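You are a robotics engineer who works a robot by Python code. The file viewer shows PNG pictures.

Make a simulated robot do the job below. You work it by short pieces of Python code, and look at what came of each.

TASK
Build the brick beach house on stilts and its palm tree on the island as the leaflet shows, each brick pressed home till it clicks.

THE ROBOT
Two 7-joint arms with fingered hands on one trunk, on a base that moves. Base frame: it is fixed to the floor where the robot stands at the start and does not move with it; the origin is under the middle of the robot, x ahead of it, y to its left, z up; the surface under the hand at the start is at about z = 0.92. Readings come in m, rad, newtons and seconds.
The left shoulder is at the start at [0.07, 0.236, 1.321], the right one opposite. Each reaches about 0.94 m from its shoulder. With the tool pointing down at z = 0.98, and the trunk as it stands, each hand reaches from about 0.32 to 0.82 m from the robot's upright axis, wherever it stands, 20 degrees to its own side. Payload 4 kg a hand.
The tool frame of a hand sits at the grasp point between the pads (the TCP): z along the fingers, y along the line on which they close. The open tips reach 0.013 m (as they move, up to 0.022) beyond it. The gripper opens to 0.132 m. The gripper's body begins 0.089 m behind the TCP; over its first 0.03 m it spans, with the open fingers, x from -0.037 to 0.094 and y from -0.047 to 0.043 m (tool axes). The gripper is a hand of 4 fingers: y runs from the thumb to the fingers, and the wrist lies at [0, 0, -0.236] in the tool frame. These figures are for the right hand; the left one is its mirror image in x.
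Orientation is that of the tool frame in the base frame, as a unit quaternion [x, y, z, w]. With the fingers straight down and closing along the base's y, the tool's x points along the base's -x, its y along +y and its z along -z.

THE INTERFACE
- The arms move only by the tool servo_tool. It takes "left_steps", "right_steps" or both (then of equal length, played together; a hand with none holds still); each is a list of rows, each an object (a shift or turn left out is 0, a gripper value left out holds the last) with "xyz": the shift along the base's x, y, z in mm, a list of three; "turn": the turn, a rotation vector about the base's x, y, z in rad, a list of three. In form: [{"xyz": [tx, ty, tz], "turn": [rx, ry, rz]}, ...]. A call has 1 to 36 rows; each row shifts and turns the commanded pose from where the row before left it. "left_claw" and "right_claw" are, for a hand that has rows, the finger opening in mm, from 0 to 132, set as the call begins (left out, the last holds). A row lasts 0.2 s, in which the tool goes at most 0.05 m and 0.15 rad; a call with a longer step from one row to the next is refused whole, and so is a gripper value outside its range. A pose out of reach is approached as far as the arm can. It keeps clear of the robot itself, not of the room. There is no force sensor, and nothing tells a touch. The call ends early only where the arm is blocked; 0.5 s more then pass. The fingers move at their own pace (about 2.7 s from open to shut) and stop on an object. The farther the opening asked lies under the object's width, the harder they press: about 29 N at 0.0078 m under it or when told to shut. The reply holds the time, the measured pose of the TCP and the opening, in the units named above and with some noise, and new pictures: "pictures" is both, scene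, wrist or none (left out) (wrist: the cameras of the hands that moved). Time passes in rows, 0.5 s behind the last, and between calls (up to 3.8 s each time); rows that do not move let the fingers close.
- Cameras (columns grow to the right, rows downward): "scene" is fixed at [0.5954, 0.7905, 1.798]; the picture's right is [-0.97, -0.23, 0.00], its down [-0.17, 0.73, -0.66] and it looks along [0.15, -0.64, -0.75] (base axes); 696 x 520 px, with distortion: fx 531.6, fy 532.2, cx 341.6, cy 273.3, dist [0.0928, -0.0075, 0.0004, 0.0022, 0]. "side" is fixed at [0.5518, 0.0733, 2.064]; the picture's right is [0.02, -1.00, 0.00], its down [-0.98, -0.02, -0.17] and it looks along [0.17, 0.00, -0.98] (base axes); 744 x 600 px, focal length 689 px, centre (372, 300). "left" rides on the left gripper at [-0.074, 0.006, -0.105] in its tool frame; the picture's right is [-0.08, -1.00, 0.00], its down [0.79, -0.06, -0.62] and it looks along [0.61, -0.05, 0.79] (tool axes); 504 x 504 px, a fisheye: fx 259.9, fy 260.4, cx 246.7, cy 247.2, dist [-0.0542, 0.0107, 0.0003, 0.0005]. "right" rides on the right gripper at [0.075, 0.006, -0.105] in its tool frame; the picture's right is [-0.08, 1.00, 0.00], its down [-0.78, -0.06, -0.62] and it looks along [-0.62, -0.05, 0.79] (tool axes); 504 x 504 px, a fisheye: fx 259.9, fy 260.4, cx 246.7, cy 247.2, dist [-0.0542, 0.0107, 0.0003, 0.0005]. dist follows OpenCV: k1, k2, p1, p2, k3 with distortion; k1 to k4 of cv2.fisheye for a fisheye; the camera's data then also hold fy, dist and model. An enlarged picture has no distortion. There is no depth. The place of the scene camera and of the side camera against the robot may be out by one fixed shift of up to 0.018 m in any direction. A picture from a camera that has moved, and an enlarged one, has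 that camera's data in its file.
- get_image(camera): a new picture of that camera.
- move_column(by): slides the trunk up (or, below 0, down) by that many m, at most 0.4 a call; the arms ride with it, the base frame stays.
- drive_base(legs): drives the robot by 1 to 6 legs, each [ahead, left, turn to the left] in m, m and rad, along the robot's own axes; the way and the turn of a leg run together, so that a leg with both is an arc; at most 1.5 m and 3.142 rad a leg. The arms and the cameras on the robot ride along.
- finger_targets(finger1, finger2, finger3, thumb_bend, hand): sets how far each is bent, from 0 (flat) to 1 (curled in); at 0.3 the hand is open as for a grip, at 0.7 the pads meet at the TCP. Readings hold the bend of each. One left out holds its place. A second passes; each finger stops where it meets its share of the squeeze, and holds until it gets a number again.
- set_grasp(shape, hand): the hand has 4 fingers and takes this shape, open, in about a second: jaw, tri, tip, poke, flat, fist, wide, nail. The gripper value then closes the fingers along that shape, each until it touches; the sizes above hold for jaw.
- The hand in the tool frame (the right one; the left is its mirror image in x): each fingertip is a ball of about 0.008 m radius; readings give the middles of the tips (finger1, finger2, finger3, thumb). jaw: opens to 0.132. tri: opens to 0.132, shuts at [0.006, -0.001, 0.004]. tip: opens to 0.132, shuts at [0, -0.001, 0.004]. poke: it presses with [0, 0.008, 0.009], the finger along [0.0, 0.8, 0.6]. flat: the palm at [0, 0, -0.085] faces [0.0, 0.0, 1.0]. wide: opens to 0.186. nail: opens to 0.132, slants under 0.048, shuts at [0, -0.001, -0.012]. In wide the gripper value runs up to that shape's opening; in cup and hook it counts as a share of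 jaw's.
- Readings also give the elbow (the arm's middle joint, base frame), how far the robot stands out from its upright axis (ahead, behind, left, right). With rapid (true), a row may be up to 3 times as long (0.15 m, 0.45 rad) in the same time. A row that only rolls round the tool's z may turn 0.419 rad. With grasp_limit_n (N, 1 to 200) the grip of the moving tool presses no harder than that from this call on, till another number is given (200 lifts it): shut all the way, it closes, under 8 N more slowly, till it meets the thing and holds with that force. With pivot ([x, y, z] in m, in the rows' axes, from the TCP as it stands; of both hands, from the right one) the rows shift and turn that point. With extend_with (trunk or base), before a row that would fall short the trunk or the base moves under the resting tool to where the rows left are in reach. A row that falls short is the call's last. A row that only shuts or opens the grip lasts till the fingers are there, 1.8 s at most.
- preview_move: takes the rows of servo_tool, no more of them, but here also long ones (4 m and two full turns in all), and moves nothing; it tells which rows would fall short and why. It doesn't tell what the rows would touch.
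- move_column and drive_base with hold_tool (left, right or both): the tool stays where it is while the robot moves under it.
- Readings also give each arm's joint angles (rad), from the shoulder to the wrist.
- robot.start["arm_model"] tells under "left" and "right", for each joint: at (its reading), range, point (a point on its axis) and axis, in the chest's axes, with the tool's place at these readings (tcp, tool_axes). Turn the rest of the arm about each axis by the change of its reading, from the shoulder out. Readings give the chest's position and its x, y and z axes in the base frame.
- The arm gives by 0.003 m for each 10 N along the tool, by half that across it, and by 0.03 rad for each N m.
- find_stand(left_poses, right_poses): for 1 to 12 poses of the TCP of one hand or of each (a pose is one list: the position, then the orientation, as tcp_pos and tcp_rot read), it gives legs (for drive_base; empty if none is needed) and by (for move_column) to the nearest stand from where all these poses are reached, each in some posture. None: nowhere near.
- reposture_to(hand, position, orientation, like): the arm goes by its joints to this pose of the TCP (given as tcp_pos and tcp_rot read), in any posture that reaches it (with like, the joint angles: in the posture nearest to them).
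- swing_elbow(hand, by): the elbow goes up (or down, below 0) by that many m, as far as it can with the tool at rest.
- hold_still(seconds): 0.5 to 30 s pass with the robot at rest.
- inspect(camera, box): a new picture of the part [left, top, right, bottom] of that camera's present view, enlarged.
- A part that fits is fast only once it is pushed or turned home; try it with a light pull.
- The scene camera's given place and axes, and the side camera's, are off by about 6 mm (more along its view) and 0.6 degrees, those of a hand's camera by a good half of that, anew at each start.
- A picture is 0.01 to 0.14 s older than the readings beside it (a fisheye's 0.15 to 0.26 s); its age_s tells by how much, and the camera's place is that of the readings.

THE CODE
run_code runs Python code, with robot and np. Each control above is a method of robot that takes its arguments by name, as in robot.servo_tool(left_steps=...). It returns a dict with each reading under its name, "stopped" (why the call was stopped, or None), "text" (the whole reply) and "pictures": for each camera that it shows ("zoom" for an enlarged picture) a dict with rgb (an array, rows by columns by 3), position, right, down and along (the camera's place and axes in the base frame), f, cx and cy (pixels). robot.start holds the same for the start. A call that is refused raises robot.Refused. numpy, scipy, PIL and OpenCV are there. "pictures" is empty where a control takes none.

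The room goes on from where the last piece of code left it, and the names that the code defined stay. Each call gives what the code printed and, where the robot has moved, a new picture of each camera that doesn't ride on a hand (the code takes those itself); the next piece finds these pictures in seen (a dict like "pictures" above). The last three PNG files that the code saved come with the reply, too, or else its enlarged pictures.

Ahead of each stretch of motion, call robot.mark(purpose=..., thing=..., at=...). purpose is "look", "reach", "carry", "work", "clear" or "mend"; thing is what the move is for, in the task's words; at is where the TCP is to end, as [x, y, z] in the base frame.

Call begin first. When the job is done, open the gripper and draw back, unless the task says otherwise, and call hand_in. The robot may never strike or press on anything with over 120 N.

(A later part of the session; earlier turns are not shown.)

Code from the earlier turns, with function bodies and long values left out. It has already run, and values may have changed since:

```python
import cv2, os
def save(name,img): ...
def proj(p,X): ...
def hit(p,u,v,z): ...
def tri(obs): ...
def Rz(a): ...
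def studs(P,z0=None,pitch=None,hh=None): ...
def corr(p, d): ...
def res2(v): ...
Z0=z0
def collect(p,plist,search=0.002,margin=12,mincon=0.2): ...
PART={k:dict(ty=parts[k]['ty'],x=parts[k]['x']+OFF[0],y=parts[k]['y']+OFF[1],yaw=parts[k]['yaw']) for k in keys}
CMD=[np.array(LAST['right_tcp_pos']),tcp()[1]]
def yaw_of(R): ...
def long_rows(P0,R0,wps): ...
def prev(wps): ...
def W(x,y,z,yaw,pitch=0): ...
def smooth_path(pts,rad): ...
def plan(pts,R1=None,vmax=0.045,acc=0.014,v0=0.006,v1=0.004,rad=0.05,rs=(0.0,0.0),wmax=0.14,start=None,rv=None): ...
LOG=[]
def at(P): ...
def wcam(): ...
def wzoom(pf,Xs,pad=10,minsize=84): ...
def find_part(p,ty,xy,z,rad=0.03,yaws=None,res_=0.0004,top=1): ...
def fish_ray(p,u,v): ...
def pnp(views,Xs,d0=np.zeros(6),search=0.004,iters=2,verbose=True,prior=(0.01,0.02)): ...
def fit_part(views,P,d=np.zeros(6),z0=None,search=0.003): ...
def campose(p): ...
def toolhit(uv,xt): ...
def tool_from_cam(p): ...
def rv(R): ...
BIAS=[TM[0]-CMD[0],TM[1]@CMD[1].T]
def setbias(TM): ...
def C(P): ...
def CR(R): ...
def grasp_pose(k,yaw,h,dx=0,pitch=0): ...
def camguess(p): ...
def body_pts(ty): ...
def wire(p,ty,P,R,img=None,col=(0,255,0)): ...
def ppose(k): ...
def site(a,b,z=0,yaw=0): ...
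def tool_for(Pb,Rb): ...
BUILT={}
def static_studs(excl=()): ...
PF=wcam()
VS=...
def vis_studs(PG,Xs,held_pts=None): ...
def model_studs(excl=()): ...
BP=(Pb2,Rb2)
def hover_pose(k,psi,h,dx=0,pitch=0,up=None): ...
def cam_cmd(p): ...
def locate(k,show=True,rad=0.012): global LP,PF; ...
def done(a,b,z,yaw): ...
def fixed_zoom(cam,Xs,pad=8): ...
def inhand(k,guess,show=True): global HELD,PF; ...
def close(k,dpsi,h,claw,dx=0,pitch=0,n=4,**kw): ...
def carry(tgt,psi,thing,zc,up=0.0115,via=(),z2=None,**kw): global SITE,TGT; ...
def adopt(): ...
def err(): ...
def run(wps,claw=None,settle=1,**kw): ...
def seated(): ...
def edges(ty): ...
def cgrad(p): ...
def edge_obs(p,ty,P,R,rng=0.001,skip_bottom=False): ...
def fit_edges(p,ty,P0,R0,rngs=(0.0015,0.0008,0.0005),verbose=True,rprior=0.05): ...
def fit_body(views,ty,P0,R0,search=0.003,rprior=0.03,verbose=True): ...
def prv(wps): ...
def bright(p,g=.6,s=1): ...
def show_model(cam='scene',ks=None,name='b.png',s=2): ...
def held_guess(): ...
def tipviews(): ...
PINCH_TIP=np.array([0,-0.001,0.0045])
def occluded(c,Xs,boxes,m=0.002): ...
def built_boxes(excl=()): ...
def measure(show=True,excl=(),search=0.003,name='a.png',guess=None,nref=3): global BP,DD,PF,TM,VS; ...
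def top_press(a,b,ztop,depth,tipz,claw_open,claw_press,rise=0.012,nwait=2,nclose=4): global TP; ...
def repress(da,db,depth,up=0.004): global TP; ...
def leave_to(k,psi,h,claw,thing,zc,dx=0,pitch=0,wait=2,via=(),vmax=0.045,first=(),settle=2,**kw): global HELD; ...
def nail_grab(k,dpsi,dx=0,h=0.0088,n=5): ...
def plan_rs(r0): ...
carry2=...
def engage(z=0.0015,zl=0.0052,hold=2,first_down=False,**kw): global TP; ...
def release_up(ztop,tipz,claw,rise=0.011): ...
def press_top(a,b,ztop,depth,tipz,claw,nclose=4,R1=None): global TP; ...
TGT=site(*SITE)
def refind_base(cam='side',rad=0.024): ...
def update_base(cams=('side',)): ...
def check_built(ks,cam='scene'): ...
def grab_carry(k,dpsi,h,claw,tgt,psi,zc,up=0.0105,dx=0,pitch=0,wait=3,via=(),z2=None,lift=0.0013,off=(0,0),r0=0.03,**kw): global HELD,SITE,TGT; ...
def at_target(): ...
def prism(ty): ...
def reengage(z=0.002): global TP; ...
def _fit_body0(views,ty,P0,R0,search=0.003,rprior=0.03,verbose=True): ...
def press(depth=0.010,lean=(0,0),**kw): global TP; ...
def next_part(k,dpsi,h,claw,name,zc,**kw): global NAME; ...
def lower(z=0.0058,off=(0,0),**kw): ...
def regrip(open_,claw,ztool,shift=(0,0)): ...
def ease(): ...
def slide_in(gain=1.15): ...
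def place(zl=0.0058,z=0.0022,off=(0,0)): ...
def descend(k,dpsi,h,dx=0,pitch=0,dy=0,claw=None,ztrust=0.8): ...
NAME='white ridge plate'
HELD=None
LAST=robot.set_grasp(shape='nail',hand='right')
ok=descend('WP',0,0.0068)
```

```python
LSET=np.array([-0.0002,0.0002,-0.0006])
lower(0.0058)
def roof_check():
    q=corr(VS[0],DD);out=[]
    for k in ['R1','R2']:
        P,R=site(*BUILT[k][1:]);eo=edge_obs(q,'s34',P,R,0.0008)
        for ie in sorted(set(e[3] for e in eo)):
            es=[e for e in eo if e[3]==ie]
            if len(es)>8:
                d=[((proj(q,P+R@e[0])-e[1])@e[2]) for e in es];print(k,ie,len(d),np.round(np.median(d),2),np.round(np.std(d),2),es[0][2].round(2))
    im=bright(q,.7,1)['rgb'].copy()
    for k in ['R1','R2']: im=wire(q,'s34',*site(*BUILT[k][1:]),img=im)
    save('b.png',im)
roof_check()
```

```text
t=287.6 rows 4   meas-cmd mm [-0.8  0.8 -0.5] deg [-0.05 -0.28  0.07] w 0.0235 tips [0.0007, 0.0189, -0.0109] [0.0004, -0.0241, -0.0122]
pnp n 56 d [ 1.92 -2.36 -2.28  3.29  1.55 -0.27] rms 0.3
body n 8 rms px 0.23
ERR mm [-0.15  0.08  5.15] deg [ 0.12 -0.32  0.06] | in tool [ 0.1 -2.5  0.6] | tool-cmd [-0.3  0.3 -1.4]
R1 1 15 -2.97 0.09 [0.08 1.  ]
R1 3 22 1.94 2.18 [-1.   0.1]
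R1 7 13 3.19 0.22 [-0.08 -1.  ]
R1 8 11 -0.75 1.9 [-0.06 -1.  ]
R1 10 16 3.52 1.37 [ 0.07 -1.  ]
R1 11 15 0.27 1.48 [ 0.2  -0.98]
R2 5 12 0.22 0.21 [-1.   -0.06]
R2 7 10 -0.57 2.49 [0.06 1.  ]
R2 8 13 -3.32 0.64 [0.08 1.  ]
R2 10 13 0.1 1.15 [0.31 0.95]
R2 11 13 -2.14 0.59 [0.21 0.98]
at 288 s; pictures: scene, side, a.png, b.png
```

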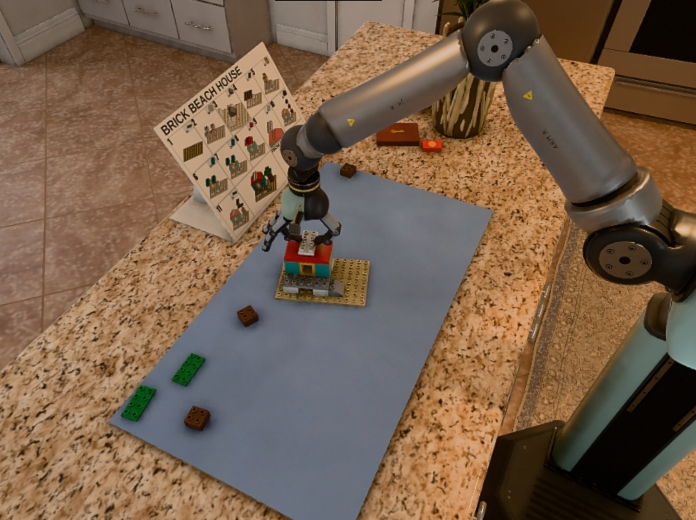

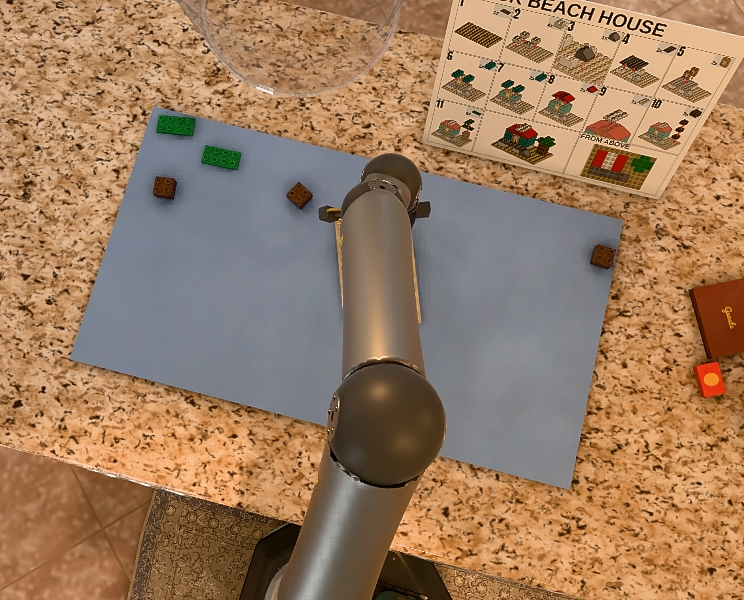

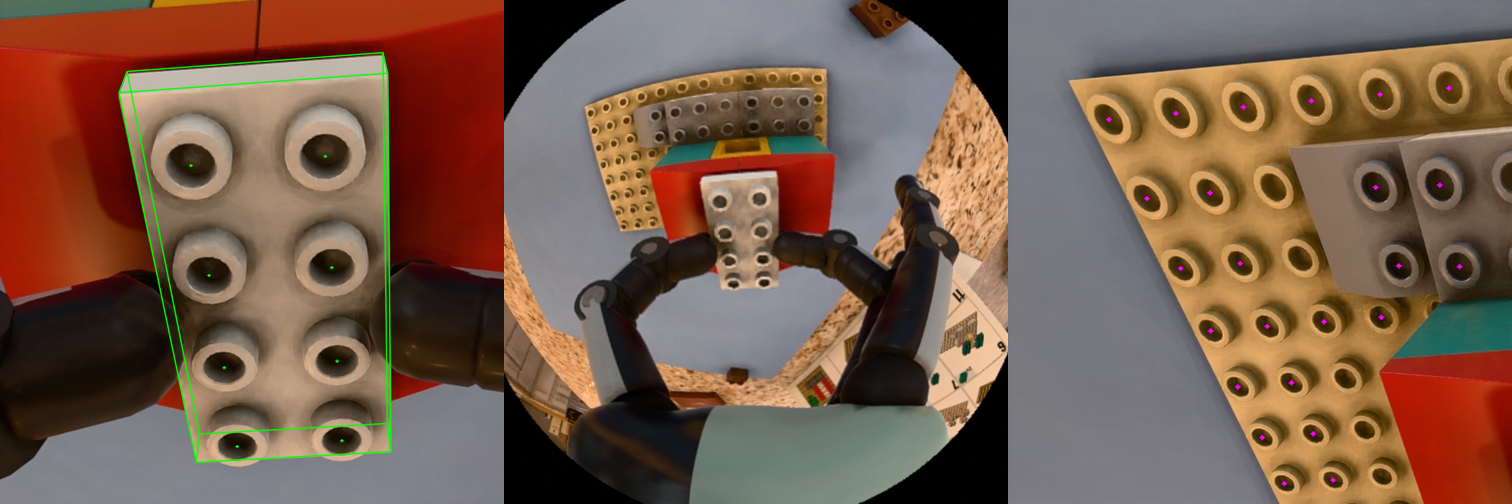

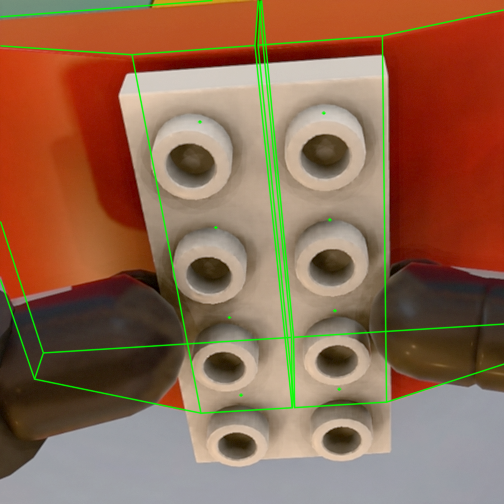

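```python
engage(z=0.0022,hold=0)
```

```text
t=288.4 rows 3   meas-cmd mm [-1.6 -0.1  0.7] deg [-0.01 -0.02  0.13] w 0.024 tips [0.0007, 0.0189, -0.0109] [0.0004, -0.0241, -0.0122]
pnp n 58 d [ 2.49 -4.06 -2.28  2.38  1.8  -0.94] rms 0.31
body n 8 rms px 0.28
ERR mm [ 0.43 -0.44  4.04] deg [-0.28 -0.21 -0.05] | in tool [ 0.1 -2.7  0.4] | tool-cmd [ 0.3 -0.1  0.2]
at 288 s; pictures: scene, side, a.png
```

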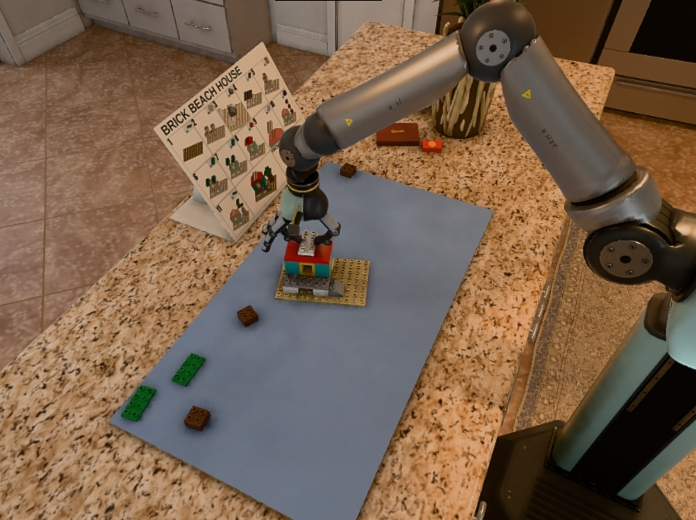

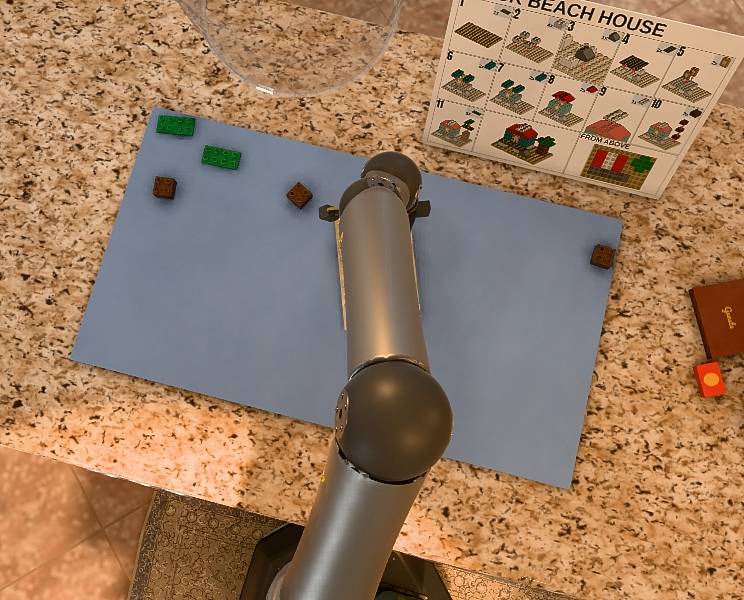

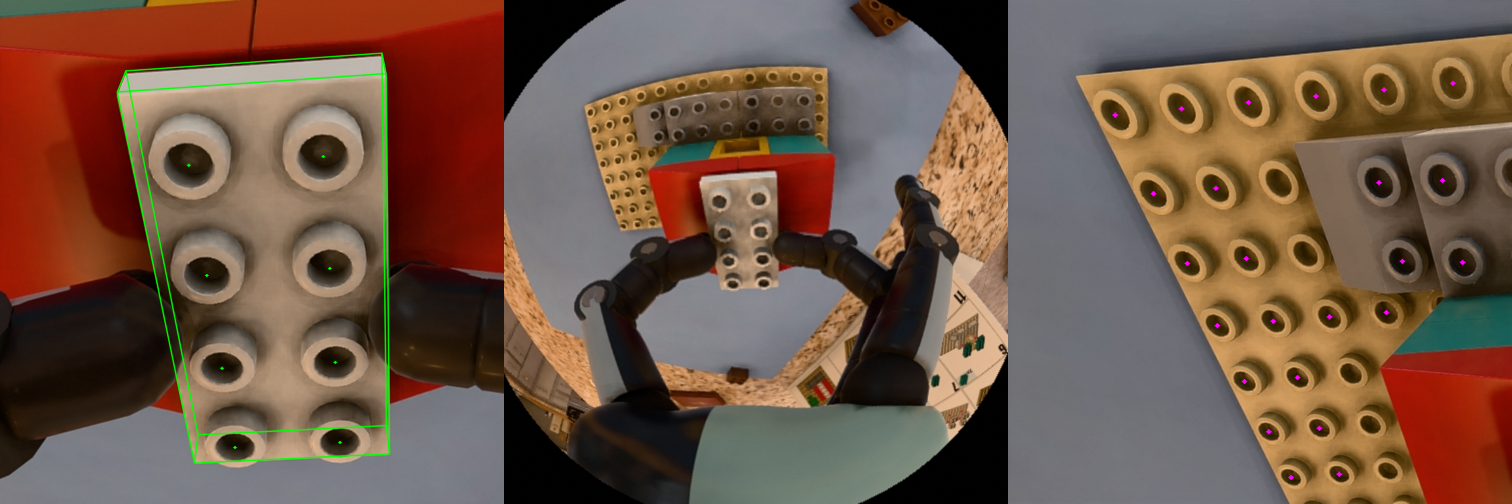

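```python
def scene_held(show=True):
    ty=HELD['ty'];pts=np.vstack([edges(ty).reshape(-1,3)@TGT[1].T+TGT[0],studs(PART['base'])])
    p=fixed_zoom('scene',pts,pad=3)
    S0=model_studs();S0=S0[~occluded(p['position'],S0,built_boxes()+[(ty,*BP)],m=0.001)]
    d,O=pnp([p],S0,np.zeros(6),search=0.003,prior=(0.001,0.001),verbose=True);q=corr(p,d);qw=corr(VS[0],DD);out=[]
    Rs=Rz(PART['base']['yaw'])
    for b in body_pts(ty):
        X=BP[0]+BP[1]@b;c1=collect(q,[[X]],search=0.002);c2=collect(qw,[[X]],search=0.002)
        if c1 and c2:
            T_=tri([(q,*c1[0][1]),(qw,*c2[0][1])]);X0=TGT[0]+TGT[1]@b
            out.append(np.r_[Rs.T@(T_[0]-X0),Rs.T@(hit(q,*c1[0][1],X[2])-X0)]*1000)
    print(np.round(out,2))
    if show: save('b.png',wire(bright(q,.8,2),ty,*BP))
    return q
q=scene_held()
```

```text
pnp n 58 d [-0.02 -0.39 -0.38  0.12 -0.12 -0.11] rms 0.05
[[ 0.33 -0.96  3.16  0.27 -0.46  3.64]
 [ 0.39 -0.96  3.23  0.27 -0.53  3.7 ]
 [ 0.34 -1.07  3.1   0.25 -0.39  3.72]
 [ 0.39 -1.24  3.01  0.23 -0.48  3.78]
 [ 0.34 -0.98  3.35  0.27 -0.4   3.8 ]
 [ 0.38 -1.48  2.95  0.21 -0.49  3.85]
 [ 0.34 -0.76  3.61  0.26 -0.32  3.87]
 [ 0.34 -0.92  3.59  0.24 -0.42  3.93]]
at 288 s; pictures: b.png
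```

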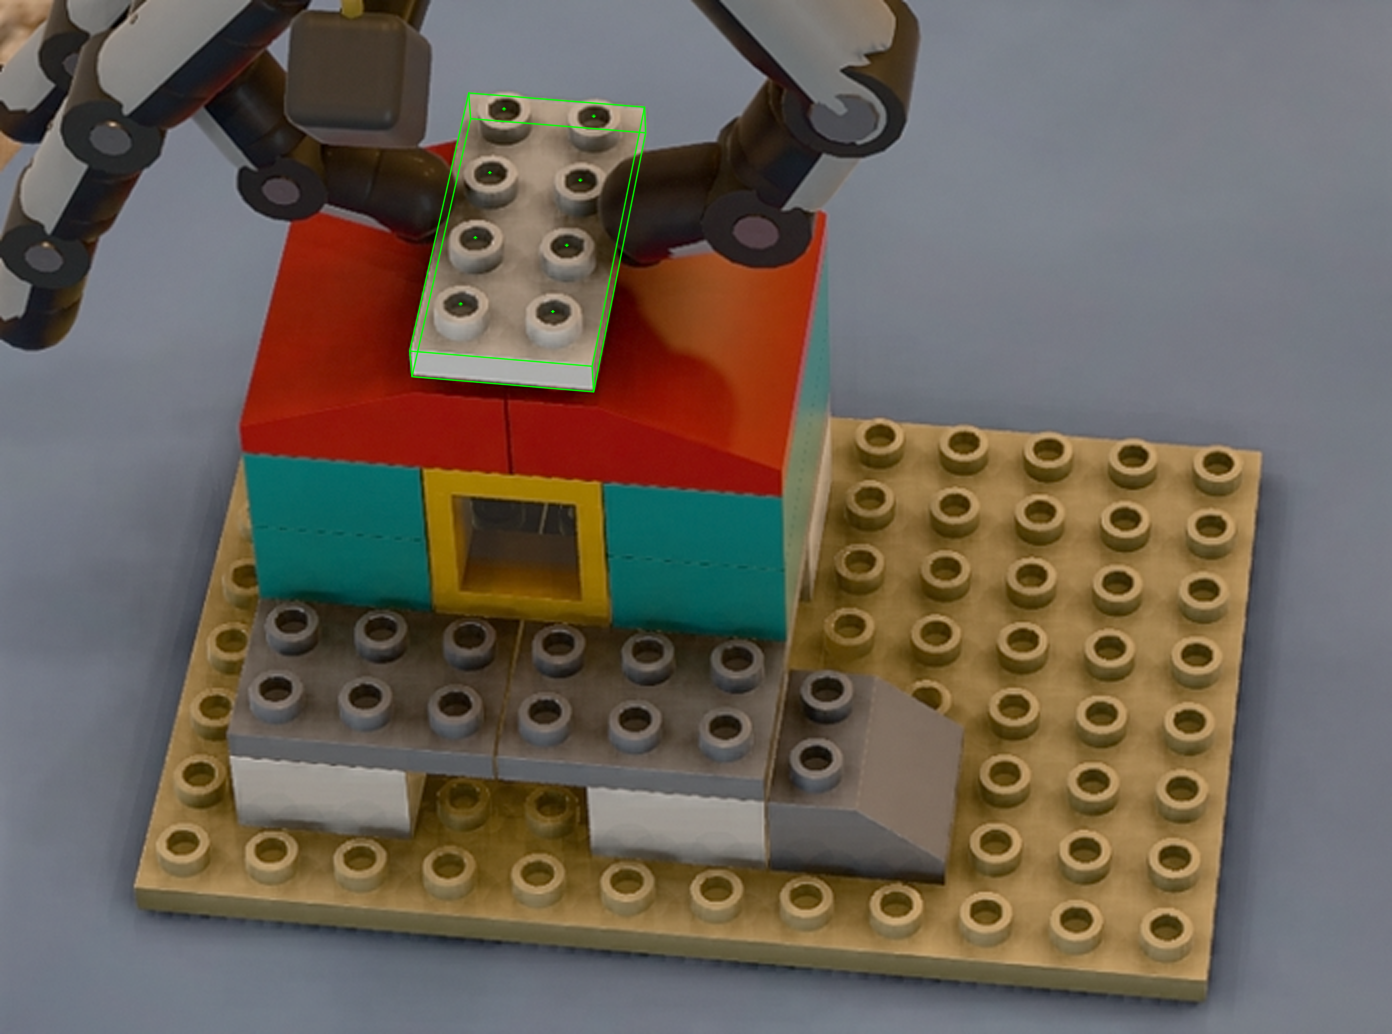

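```python
print(slide_in(0.9))
```

```text
t=289.4 rows 5   meas-cmd mm [-1.5 -0.3  0.8] deg [-0.01 -0.02  0.13] w 0.0239 tips [0.0007, 0.0189, -0.0109] [0.0004, -0.0241, -0.0122]
pnp n 58 d [ 2.28 -3.7  -2.14  1.41  1.03 -2.41] rms 0.29
body n 8 rms px 0.23
ERR mm [-0.11  0.05  4.03] deg [-0.89 -0.95 -0.13] | in tool [ 0.1 -2.7  0.5] | tool-cmd [0.2 0.  0.4]
False
at 289 s; pictures: scene, side, a.png
```

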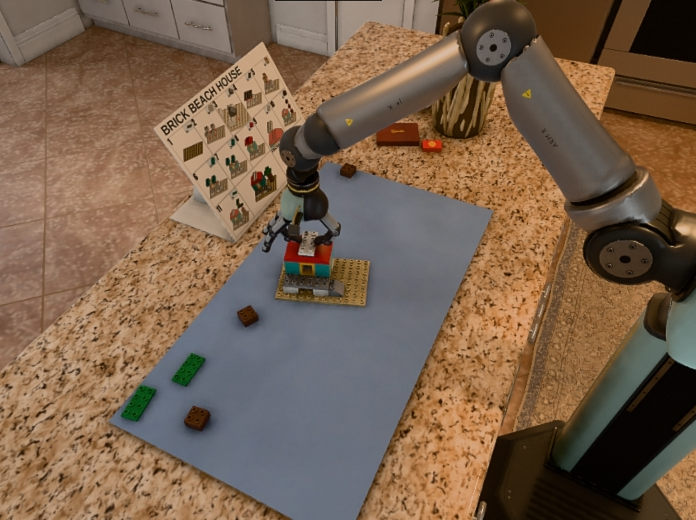

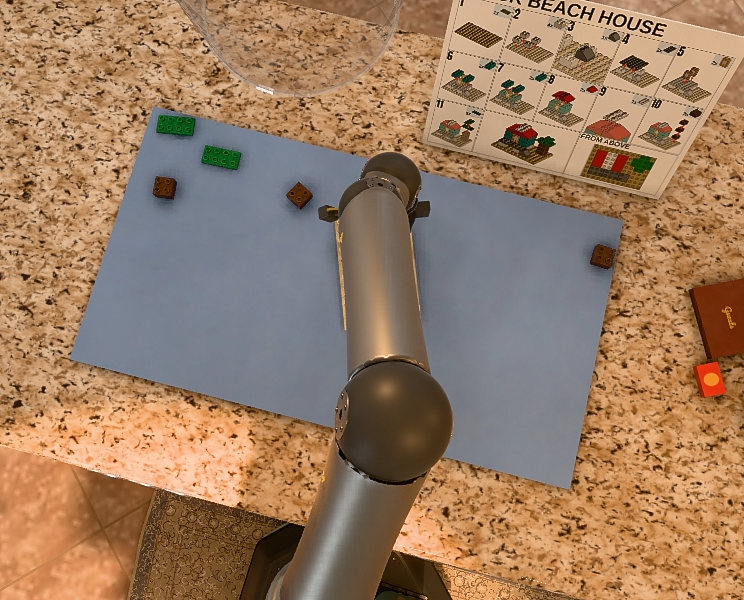

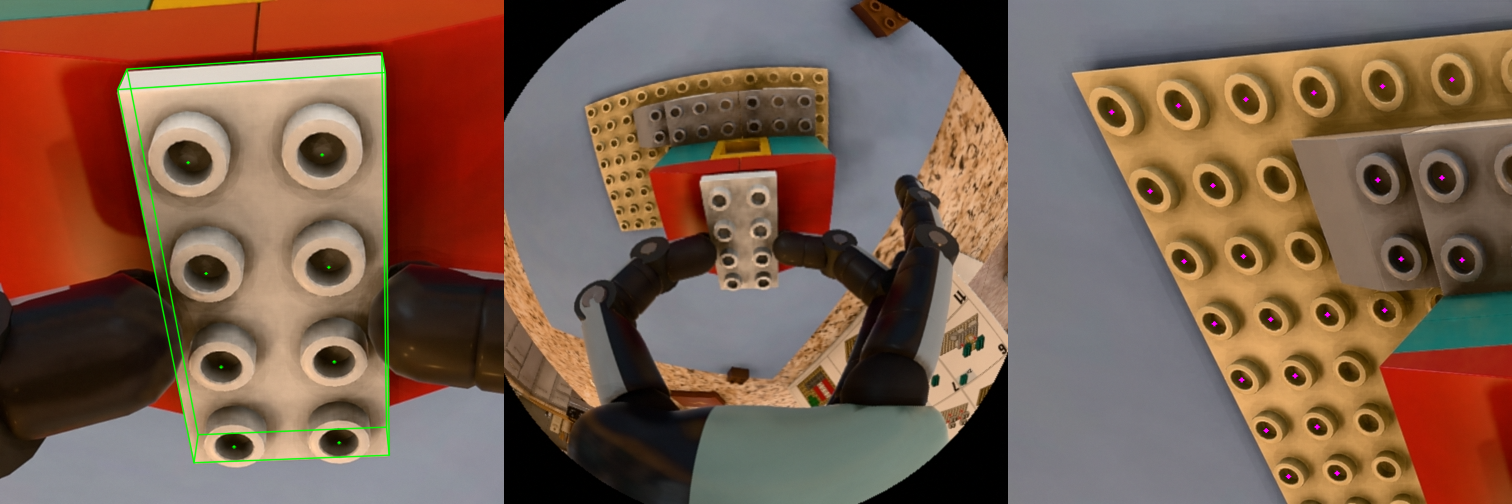

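```python
q=scene_held(show=False)
p=fixed_zoom('scene',edges('p24').reshape(-1,3)@TGT[1].T+TGT[0],pad=1)
save('b.png',np.hstack([bright(p,.8,1)['rgb'][:504],bright(wzoom(PF,[site(0.032,0.016,0.085)[0]],minsize=84),.7,1)['rgb']]))
for i in range(3): measure(show=False)
for c0,c1,r in LOG[-4:]: print(np.round((c0-TGT[0])*1000,2))
```

```text
pnp n 58 d [ 0.29 -0.28 -0.25  0.29 -0.65 -1.08] rms 0.05
[[-0.24 -0.06  3.4  -0.22 -0.19  3.28]
 [-0.24 -0.15  3.51 -0.26 -0.13  3.54]
 [-0.19  0.05  3.63 -0.16  0.01  3.53]
 [-0.25 -0.2   3.62 -0.27 -0.01  3.79]
 [-0.28  0.03  3.81 -0.26  0.13  3.78]
 [-0.27 -0.17  3.88 -0.27  0.13  4.04]
 [-0.29  0.32  4.2  -0.29  0.33  4.02]
 [-0.38  0.51  4.71 -0.32  0.29  4.29]]
pnp n 58 d [ 2.28 -3.7  -2.14  1.4   1.03 -2.41] rms 0.29
body n 8 rms px 0.23
ERR mm [-0.11  0.06  4.05] deg [-0.89 -0.95 -0.13] | in tool [ 0.1 -2.7  0.5] | tool-cmd [0.2 0.  0.4]
pnp n 58 d [ 2.28 -3.7  -2.14  1.41  1.03 -2.41] rms 0.29
body n 8 rms px 0.23
ERR mm [-0.11  0.08  4.06] deg [-0.88 -0.94 -0.13] | in tool [ 0.1 -2.7  0.5] | tool-cmd [0.2 0.  0.4]
pnp n 58 d [ 2.28 -3.7  -2.14  1.41  1.03 -2.41] rms 0.28
body n 8 rms px 0.23
ERR mm [-0.11  0.06  4.05] deg [-0.88 -0.95 -0.13] | in tool [ 0.1 -2.7  0.5] | tool-cmd [0.2 0.  0.4]
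[ 2.46  1.86 10.59]
[ 2.7  -0.35  6.92]
[ 2.86 -0.42  3.95]
[ 2.43 -0.08  3.95]
at 289 s; pictures: b.png
```

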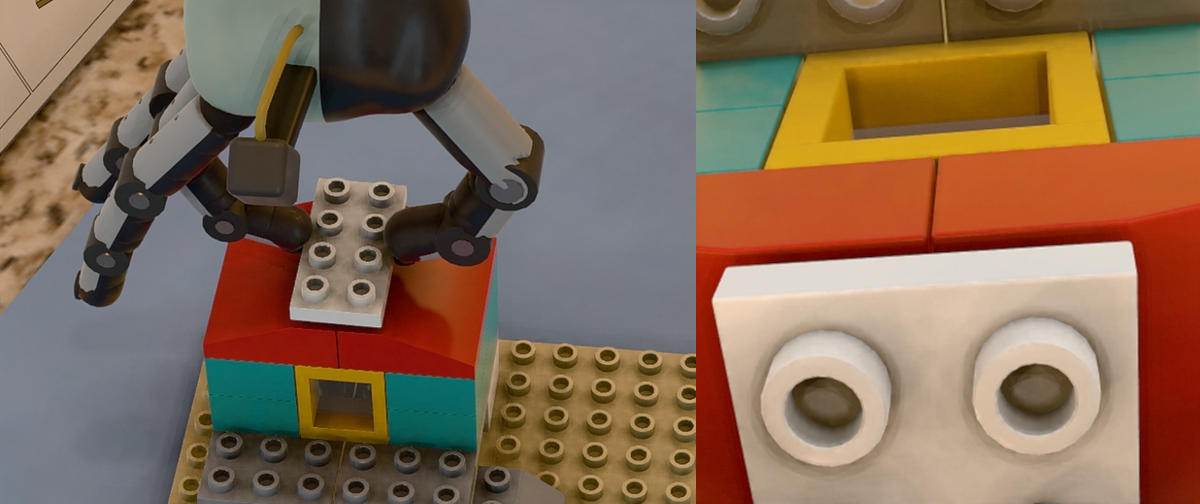

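```python
BIAS[0]=np.array([0.0,0.0001,-0.0008]);BIAS[1]=np.eye(3)
P0=CMD[0].copy();R0=CMD[1];zt=site(0,0,0.123)[0][2]
robot.mark(purpose='clear',thing=NAME,at=at(np.r_[P0[:2],zt]))
run([(P0+[0,0,0.0002],R0),(P0+[0,0,0.0006],R0),(P0+[0,0,0.006],R0),(P0+[0,0,0.02],R0),(np.r_[P0[:2],zt],R0)],claw=38,settle=0,grasp_limit_n=200)
robot.mark(purpose='work',thing=NAME,at=at(site(0.032,-0.016,0.0933+0.0125)[0]))
LAST=robot.set_grasp(shape='tip',hand='right');PINCH=PINCH_TIP
measure(guess=(TGT[0]+[0,0,0.004],TGT[1]))
```

```text
t=291.9 rows 5   meas-cmd mm [-1.8  0.6  1.3] deg [-0.01 -0.02  0.13] w 0.0388 tips [-0.0001, 0.027, -0.0109] [0.0006, -0.0293, -0.0121]
pnp n 73 d [ 2.97 -1.71 -1.19  1.97  0.85 -1.66] rms 0.3
body n 8 rms px 0.21
ERR mm [-0.03  0.29  3.84] deg [-0.17  0.54 -0.09] | in tool [-0.  -2.8 35.8] | tool-cmd [ 0.3  0.4 -0.4]
at 293 s; pictures: scene, side, a.png
```

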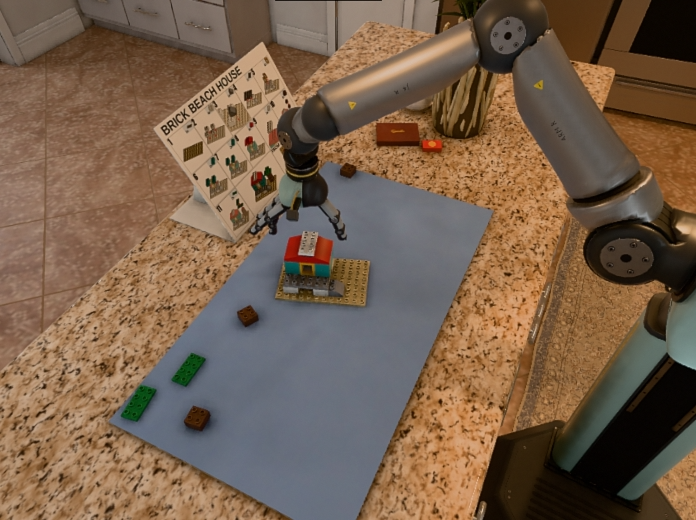

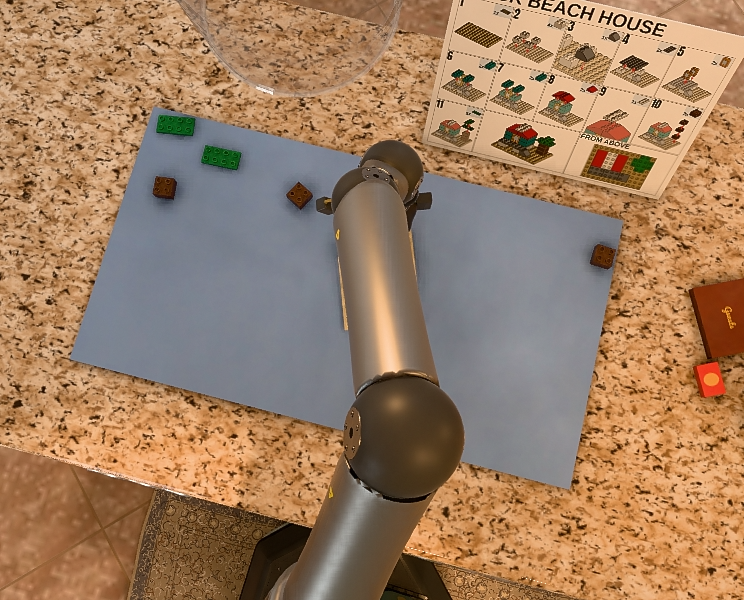

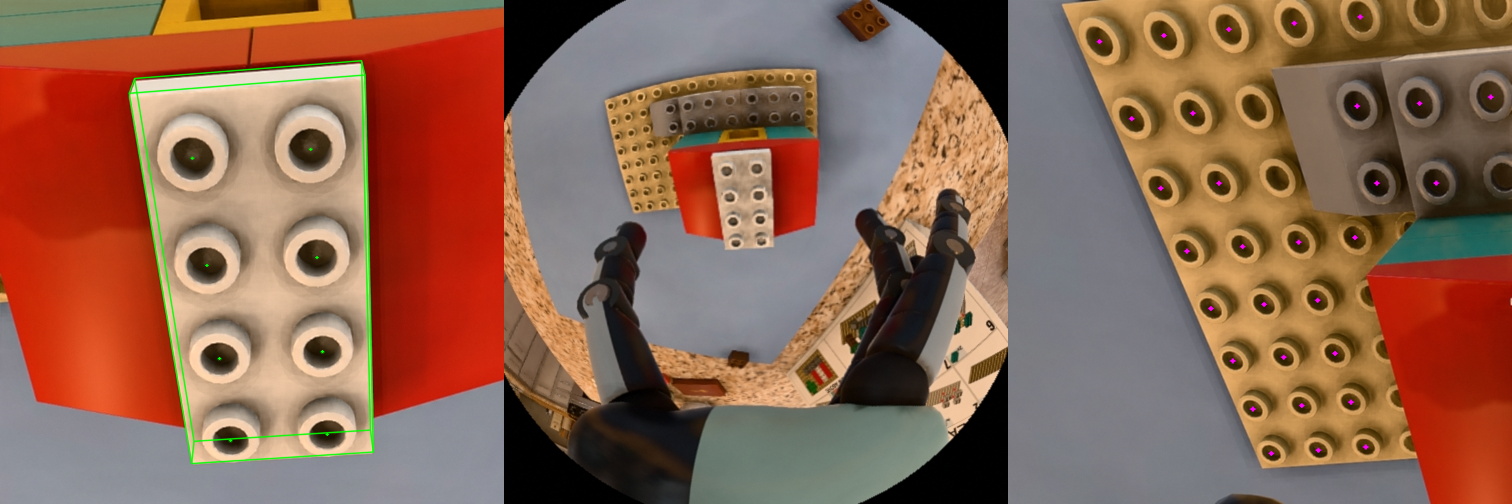

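```python
BIAS[0]=np.array([0.0003,0.0003,-0.0005])
press_top(0.032,-0.016,0.0933,0.0145,0.0128,0,nclose=11)
measure(guess=TGT);at_target();roof_check()
```

```text
t=302.0 rows 20   meas-cmd mm [-3.9  0.7 14.7] deg [-0.07 -0.43 -0.03] w 0.0 tips [0.0001, 0.0037, 0.0047] [0.0002, -0.005, 0.0012]
pnp n 69 d [ 1.95 -2.17 -2.12  0.75  1.13 -2.1 ] rms 0.26
body n 3 rms px 0.03
ERR mm [-0.07  0.    0.92] deg [-0.7  -2.41 -0.22] | in tool [-0.6  2.5 21.9] | tool-cmd [-3.5  0.2 13.6]
studs vs seated (mm, in plane): [[-0.46, -0.19], [-0.41, -0.55], [-0.48, 0.03], [-0.37, -0.6], [-0.56, -1.33]]
R1 1 31 -2.79 0.11 [0.08 1.  ]
R1 7 13 3.94 0.66 [-0.08 -1.  ]
R1 10 15 4.0 1.54 [ 0.05 -1.  ]
R1 11 9 -0.34 2.25 [ 0.17 -0.98]
R2 2 19 2.92 0.16 [-0.08 -1.  ]
R2 5 16 -0.35 0.59 [-1.    0.03]
R2 6 22 0.15 2.85 [ 1.   -0.07]
R2 10 11 0.09 2.35 [0.3  0.96]
R2 11 16 -1.51 0.31 [0.2  0.98]
at 302 s; pictures: scene, side, a.png, b.png
```

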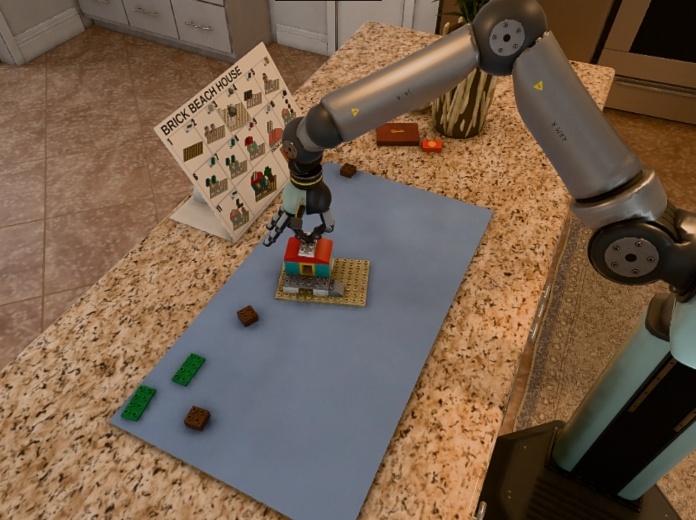

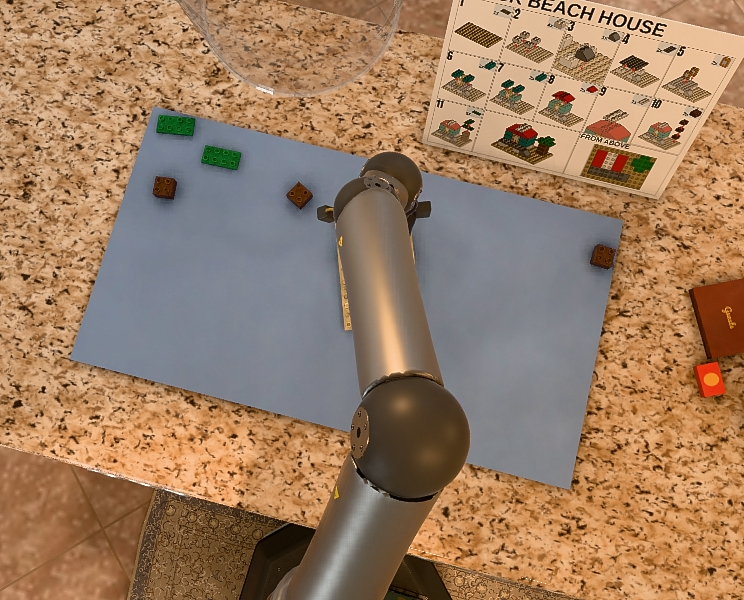

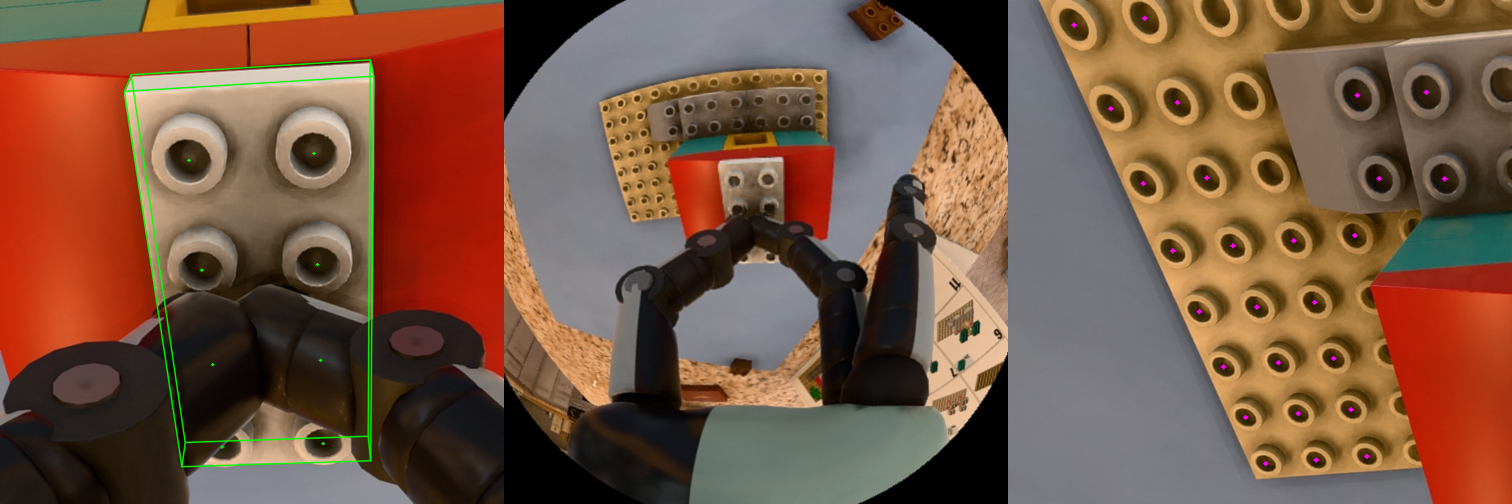

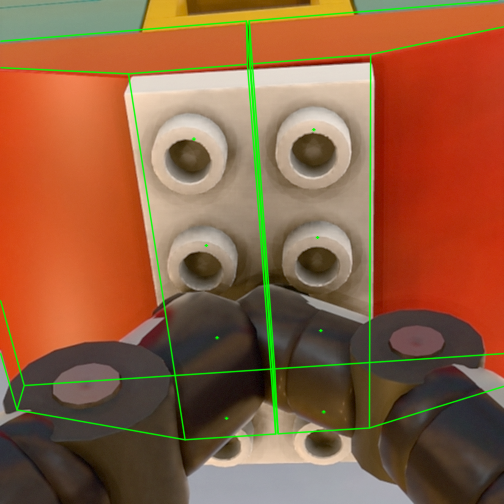

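```python
def scene_z(show=True,s=2):
    ty=HELD['ty'];pts=np.vstack([edges(ty).reshape(-1,3)@TGT[1].T+TGT[0],studs(PART['base'])])
    p=fixed_zoom('scene',pts,pad=3)
    S0=model_studs();S0=S0[~occluded(p['position'],S0,built_boxes()+[(ty,*TGT)],m=0.001)]
    d,O=pnp([p],S0,np.zeros(6),search=0.003,prior=(0.001,0.001),verbose=True);q=corr(p,d)
    for b in body_pts(ty):
        X=TGT[0]+TGT[1]@b;c1=collect(q,[[X+[0,0,0.001]]],search=0.002)
        if c1:
            uv=np.array(c1[0][1]);zs=np.arange(-0.002,0.005,0.00005);e=np.linalg.norm(proj(q,X+zs[:,None]*[0,0,1])-uv,axis=1)
            print('stud ab',(Rz(PART['base']['yaw']).T@(X-TGT[0]))[:2].round(3),'dz',round(zs[e.argmin()]*1000,2),'res px',e.min().round(2))
    if show:
        B_=bright(q,.8,s);u=proj(B_,TGT[0]).astype(int);x0,y0=max(u[0]-300,0),max(u[1]-250,0)
        save('b.png',cv2.resize(B_['rgb'][y0:y0+500,x0:x0+600],None,fx=2,fy=2,interpolation=cv2.INTER_CUBIC))
scene_z()
```

```text
pnp n 58 d [ 0.24 -0.29 -0.23  0.28 -0.65 -1.06] rms 0.05
stud ab [-0.008  0.024] dz 0.25 res px 1.46
stud ab [0.008 0.024] dz 1.15 res px 1.76
stud ab [-0.008  0.008] dz 0.15 res px 1.58
at 302 s; pictures: b.png
```

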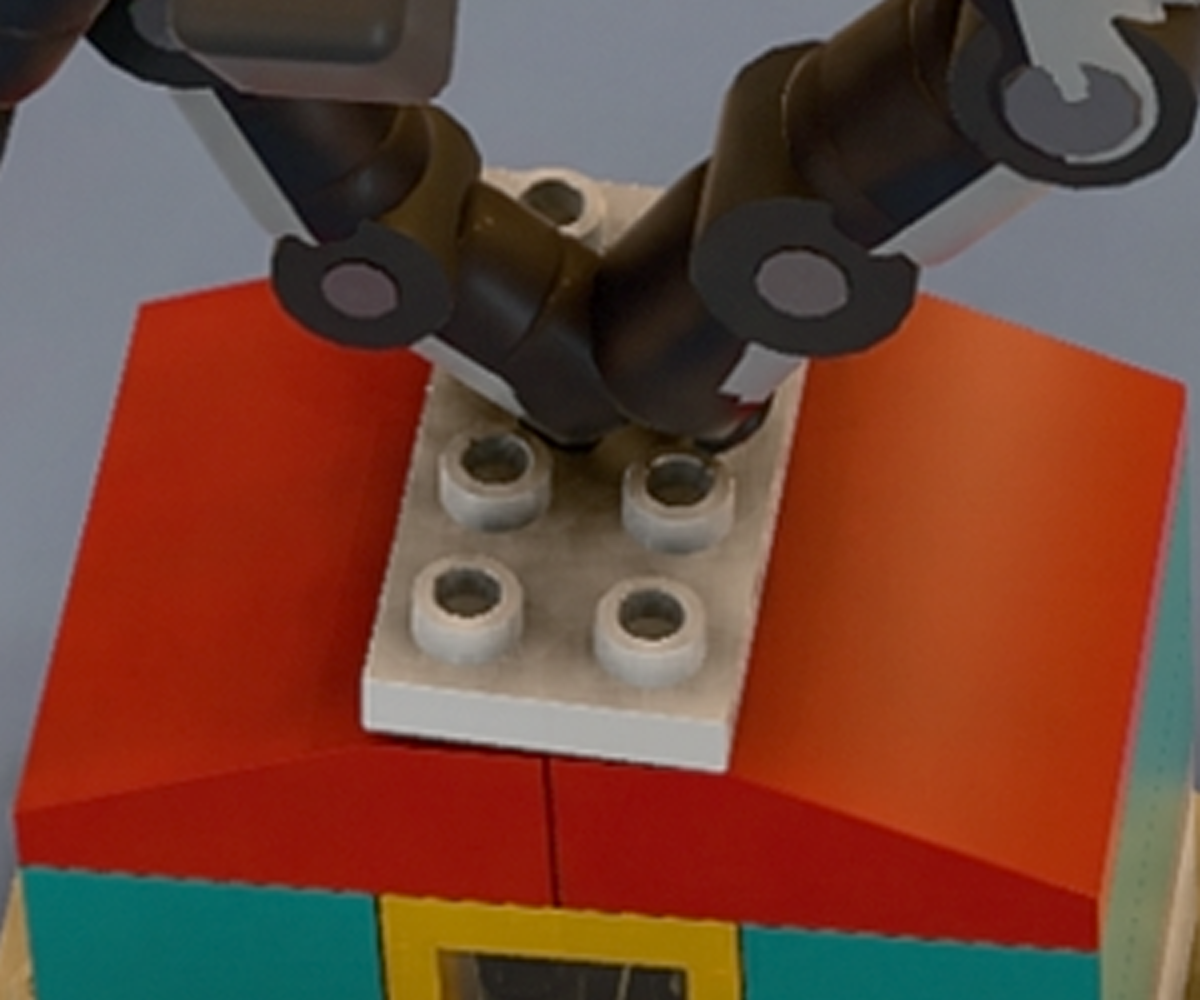

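```python
repress(0.008,0,0.013,up=0.006)
scene_z()
```

```text
t=303.9 rows 9   meas-cmd mm [-0.7  0.  13.3] deg [-0.13 -0.84  0.13] w 0.0 tips [0.0006, 0.0031, 0.0036] [0.0, -0.0065, 0.002]
pnp n 58 d [ 0.31 -0.29 -0.28  0.24 -0.6  -1.07] rms 0.05
stud ab [-0.008  0.024] dz 0.4 res px 0.27
stud ab [0.008 0.024] dz 0.05 res px 0.38
stud ab [-0.008  0.008] dz 0.3 res px 0.1
stud ab [0.008 0.008] dz -0.05 res px 0.74
at 304 s; pictures: scene, side, b.png
```

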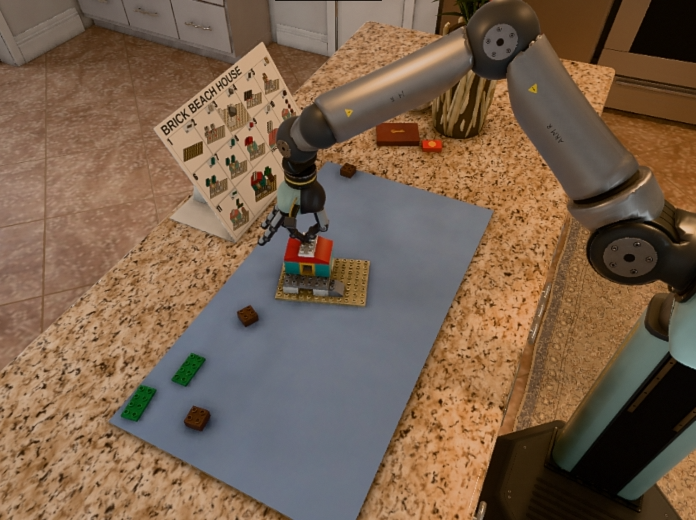

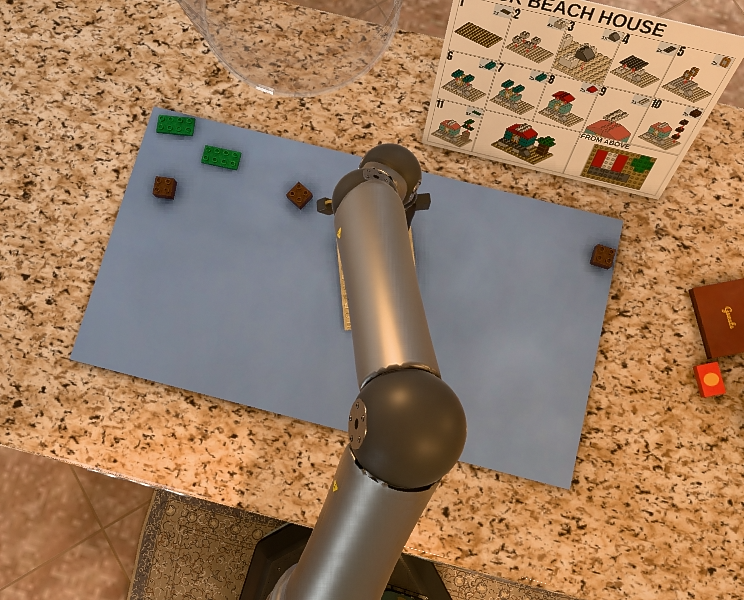

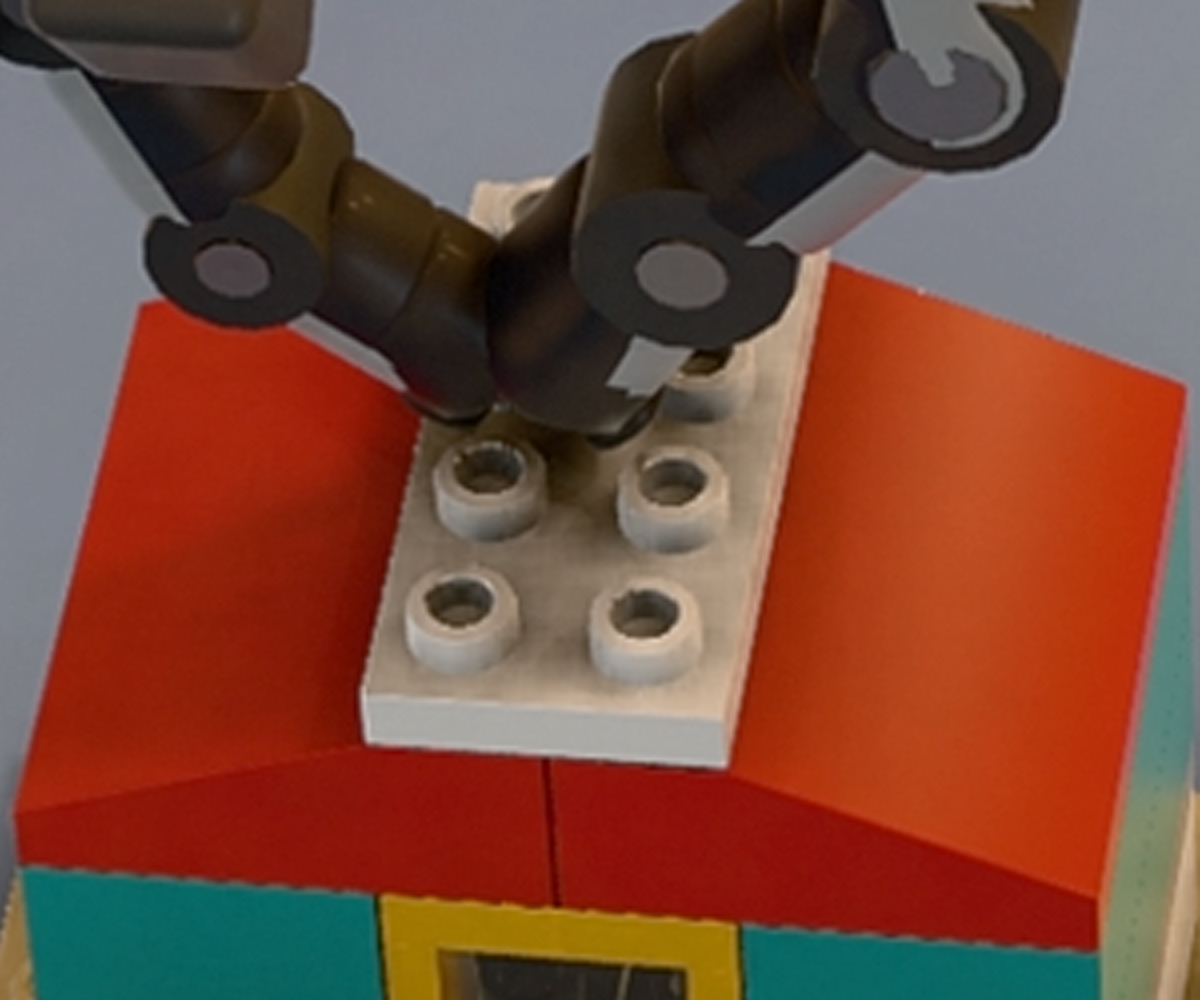

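```python
repress(-0.007,0,0.0125,up=0.005)
scene_z()
```

```text
t=306.0 rows 9   meas-cmd mm [-3.2  1.5 11.5] deg [-0.08 -0.27 -0.03] w 0.0 tips [0.0003, 0.0039, 0.0044] [0.0005, -0.0049, 0.0021]
pnp n 58 d [ 0.23 -0.29 -0.25  0.28 -0.68 -1.1 ] rms 0.05
stud ab [-0.008  0.024] dz -0.05 res px 0.22
stud ab [0.008 0.024] dz -0.0 res px 0.26
stud ab [-0.008  0.008] dz -0.25 res px 0.4
stud ab [0.008 0.008] dz -0.05 res px 0.14
at 306 s; pictures: scene, side, b.png
```

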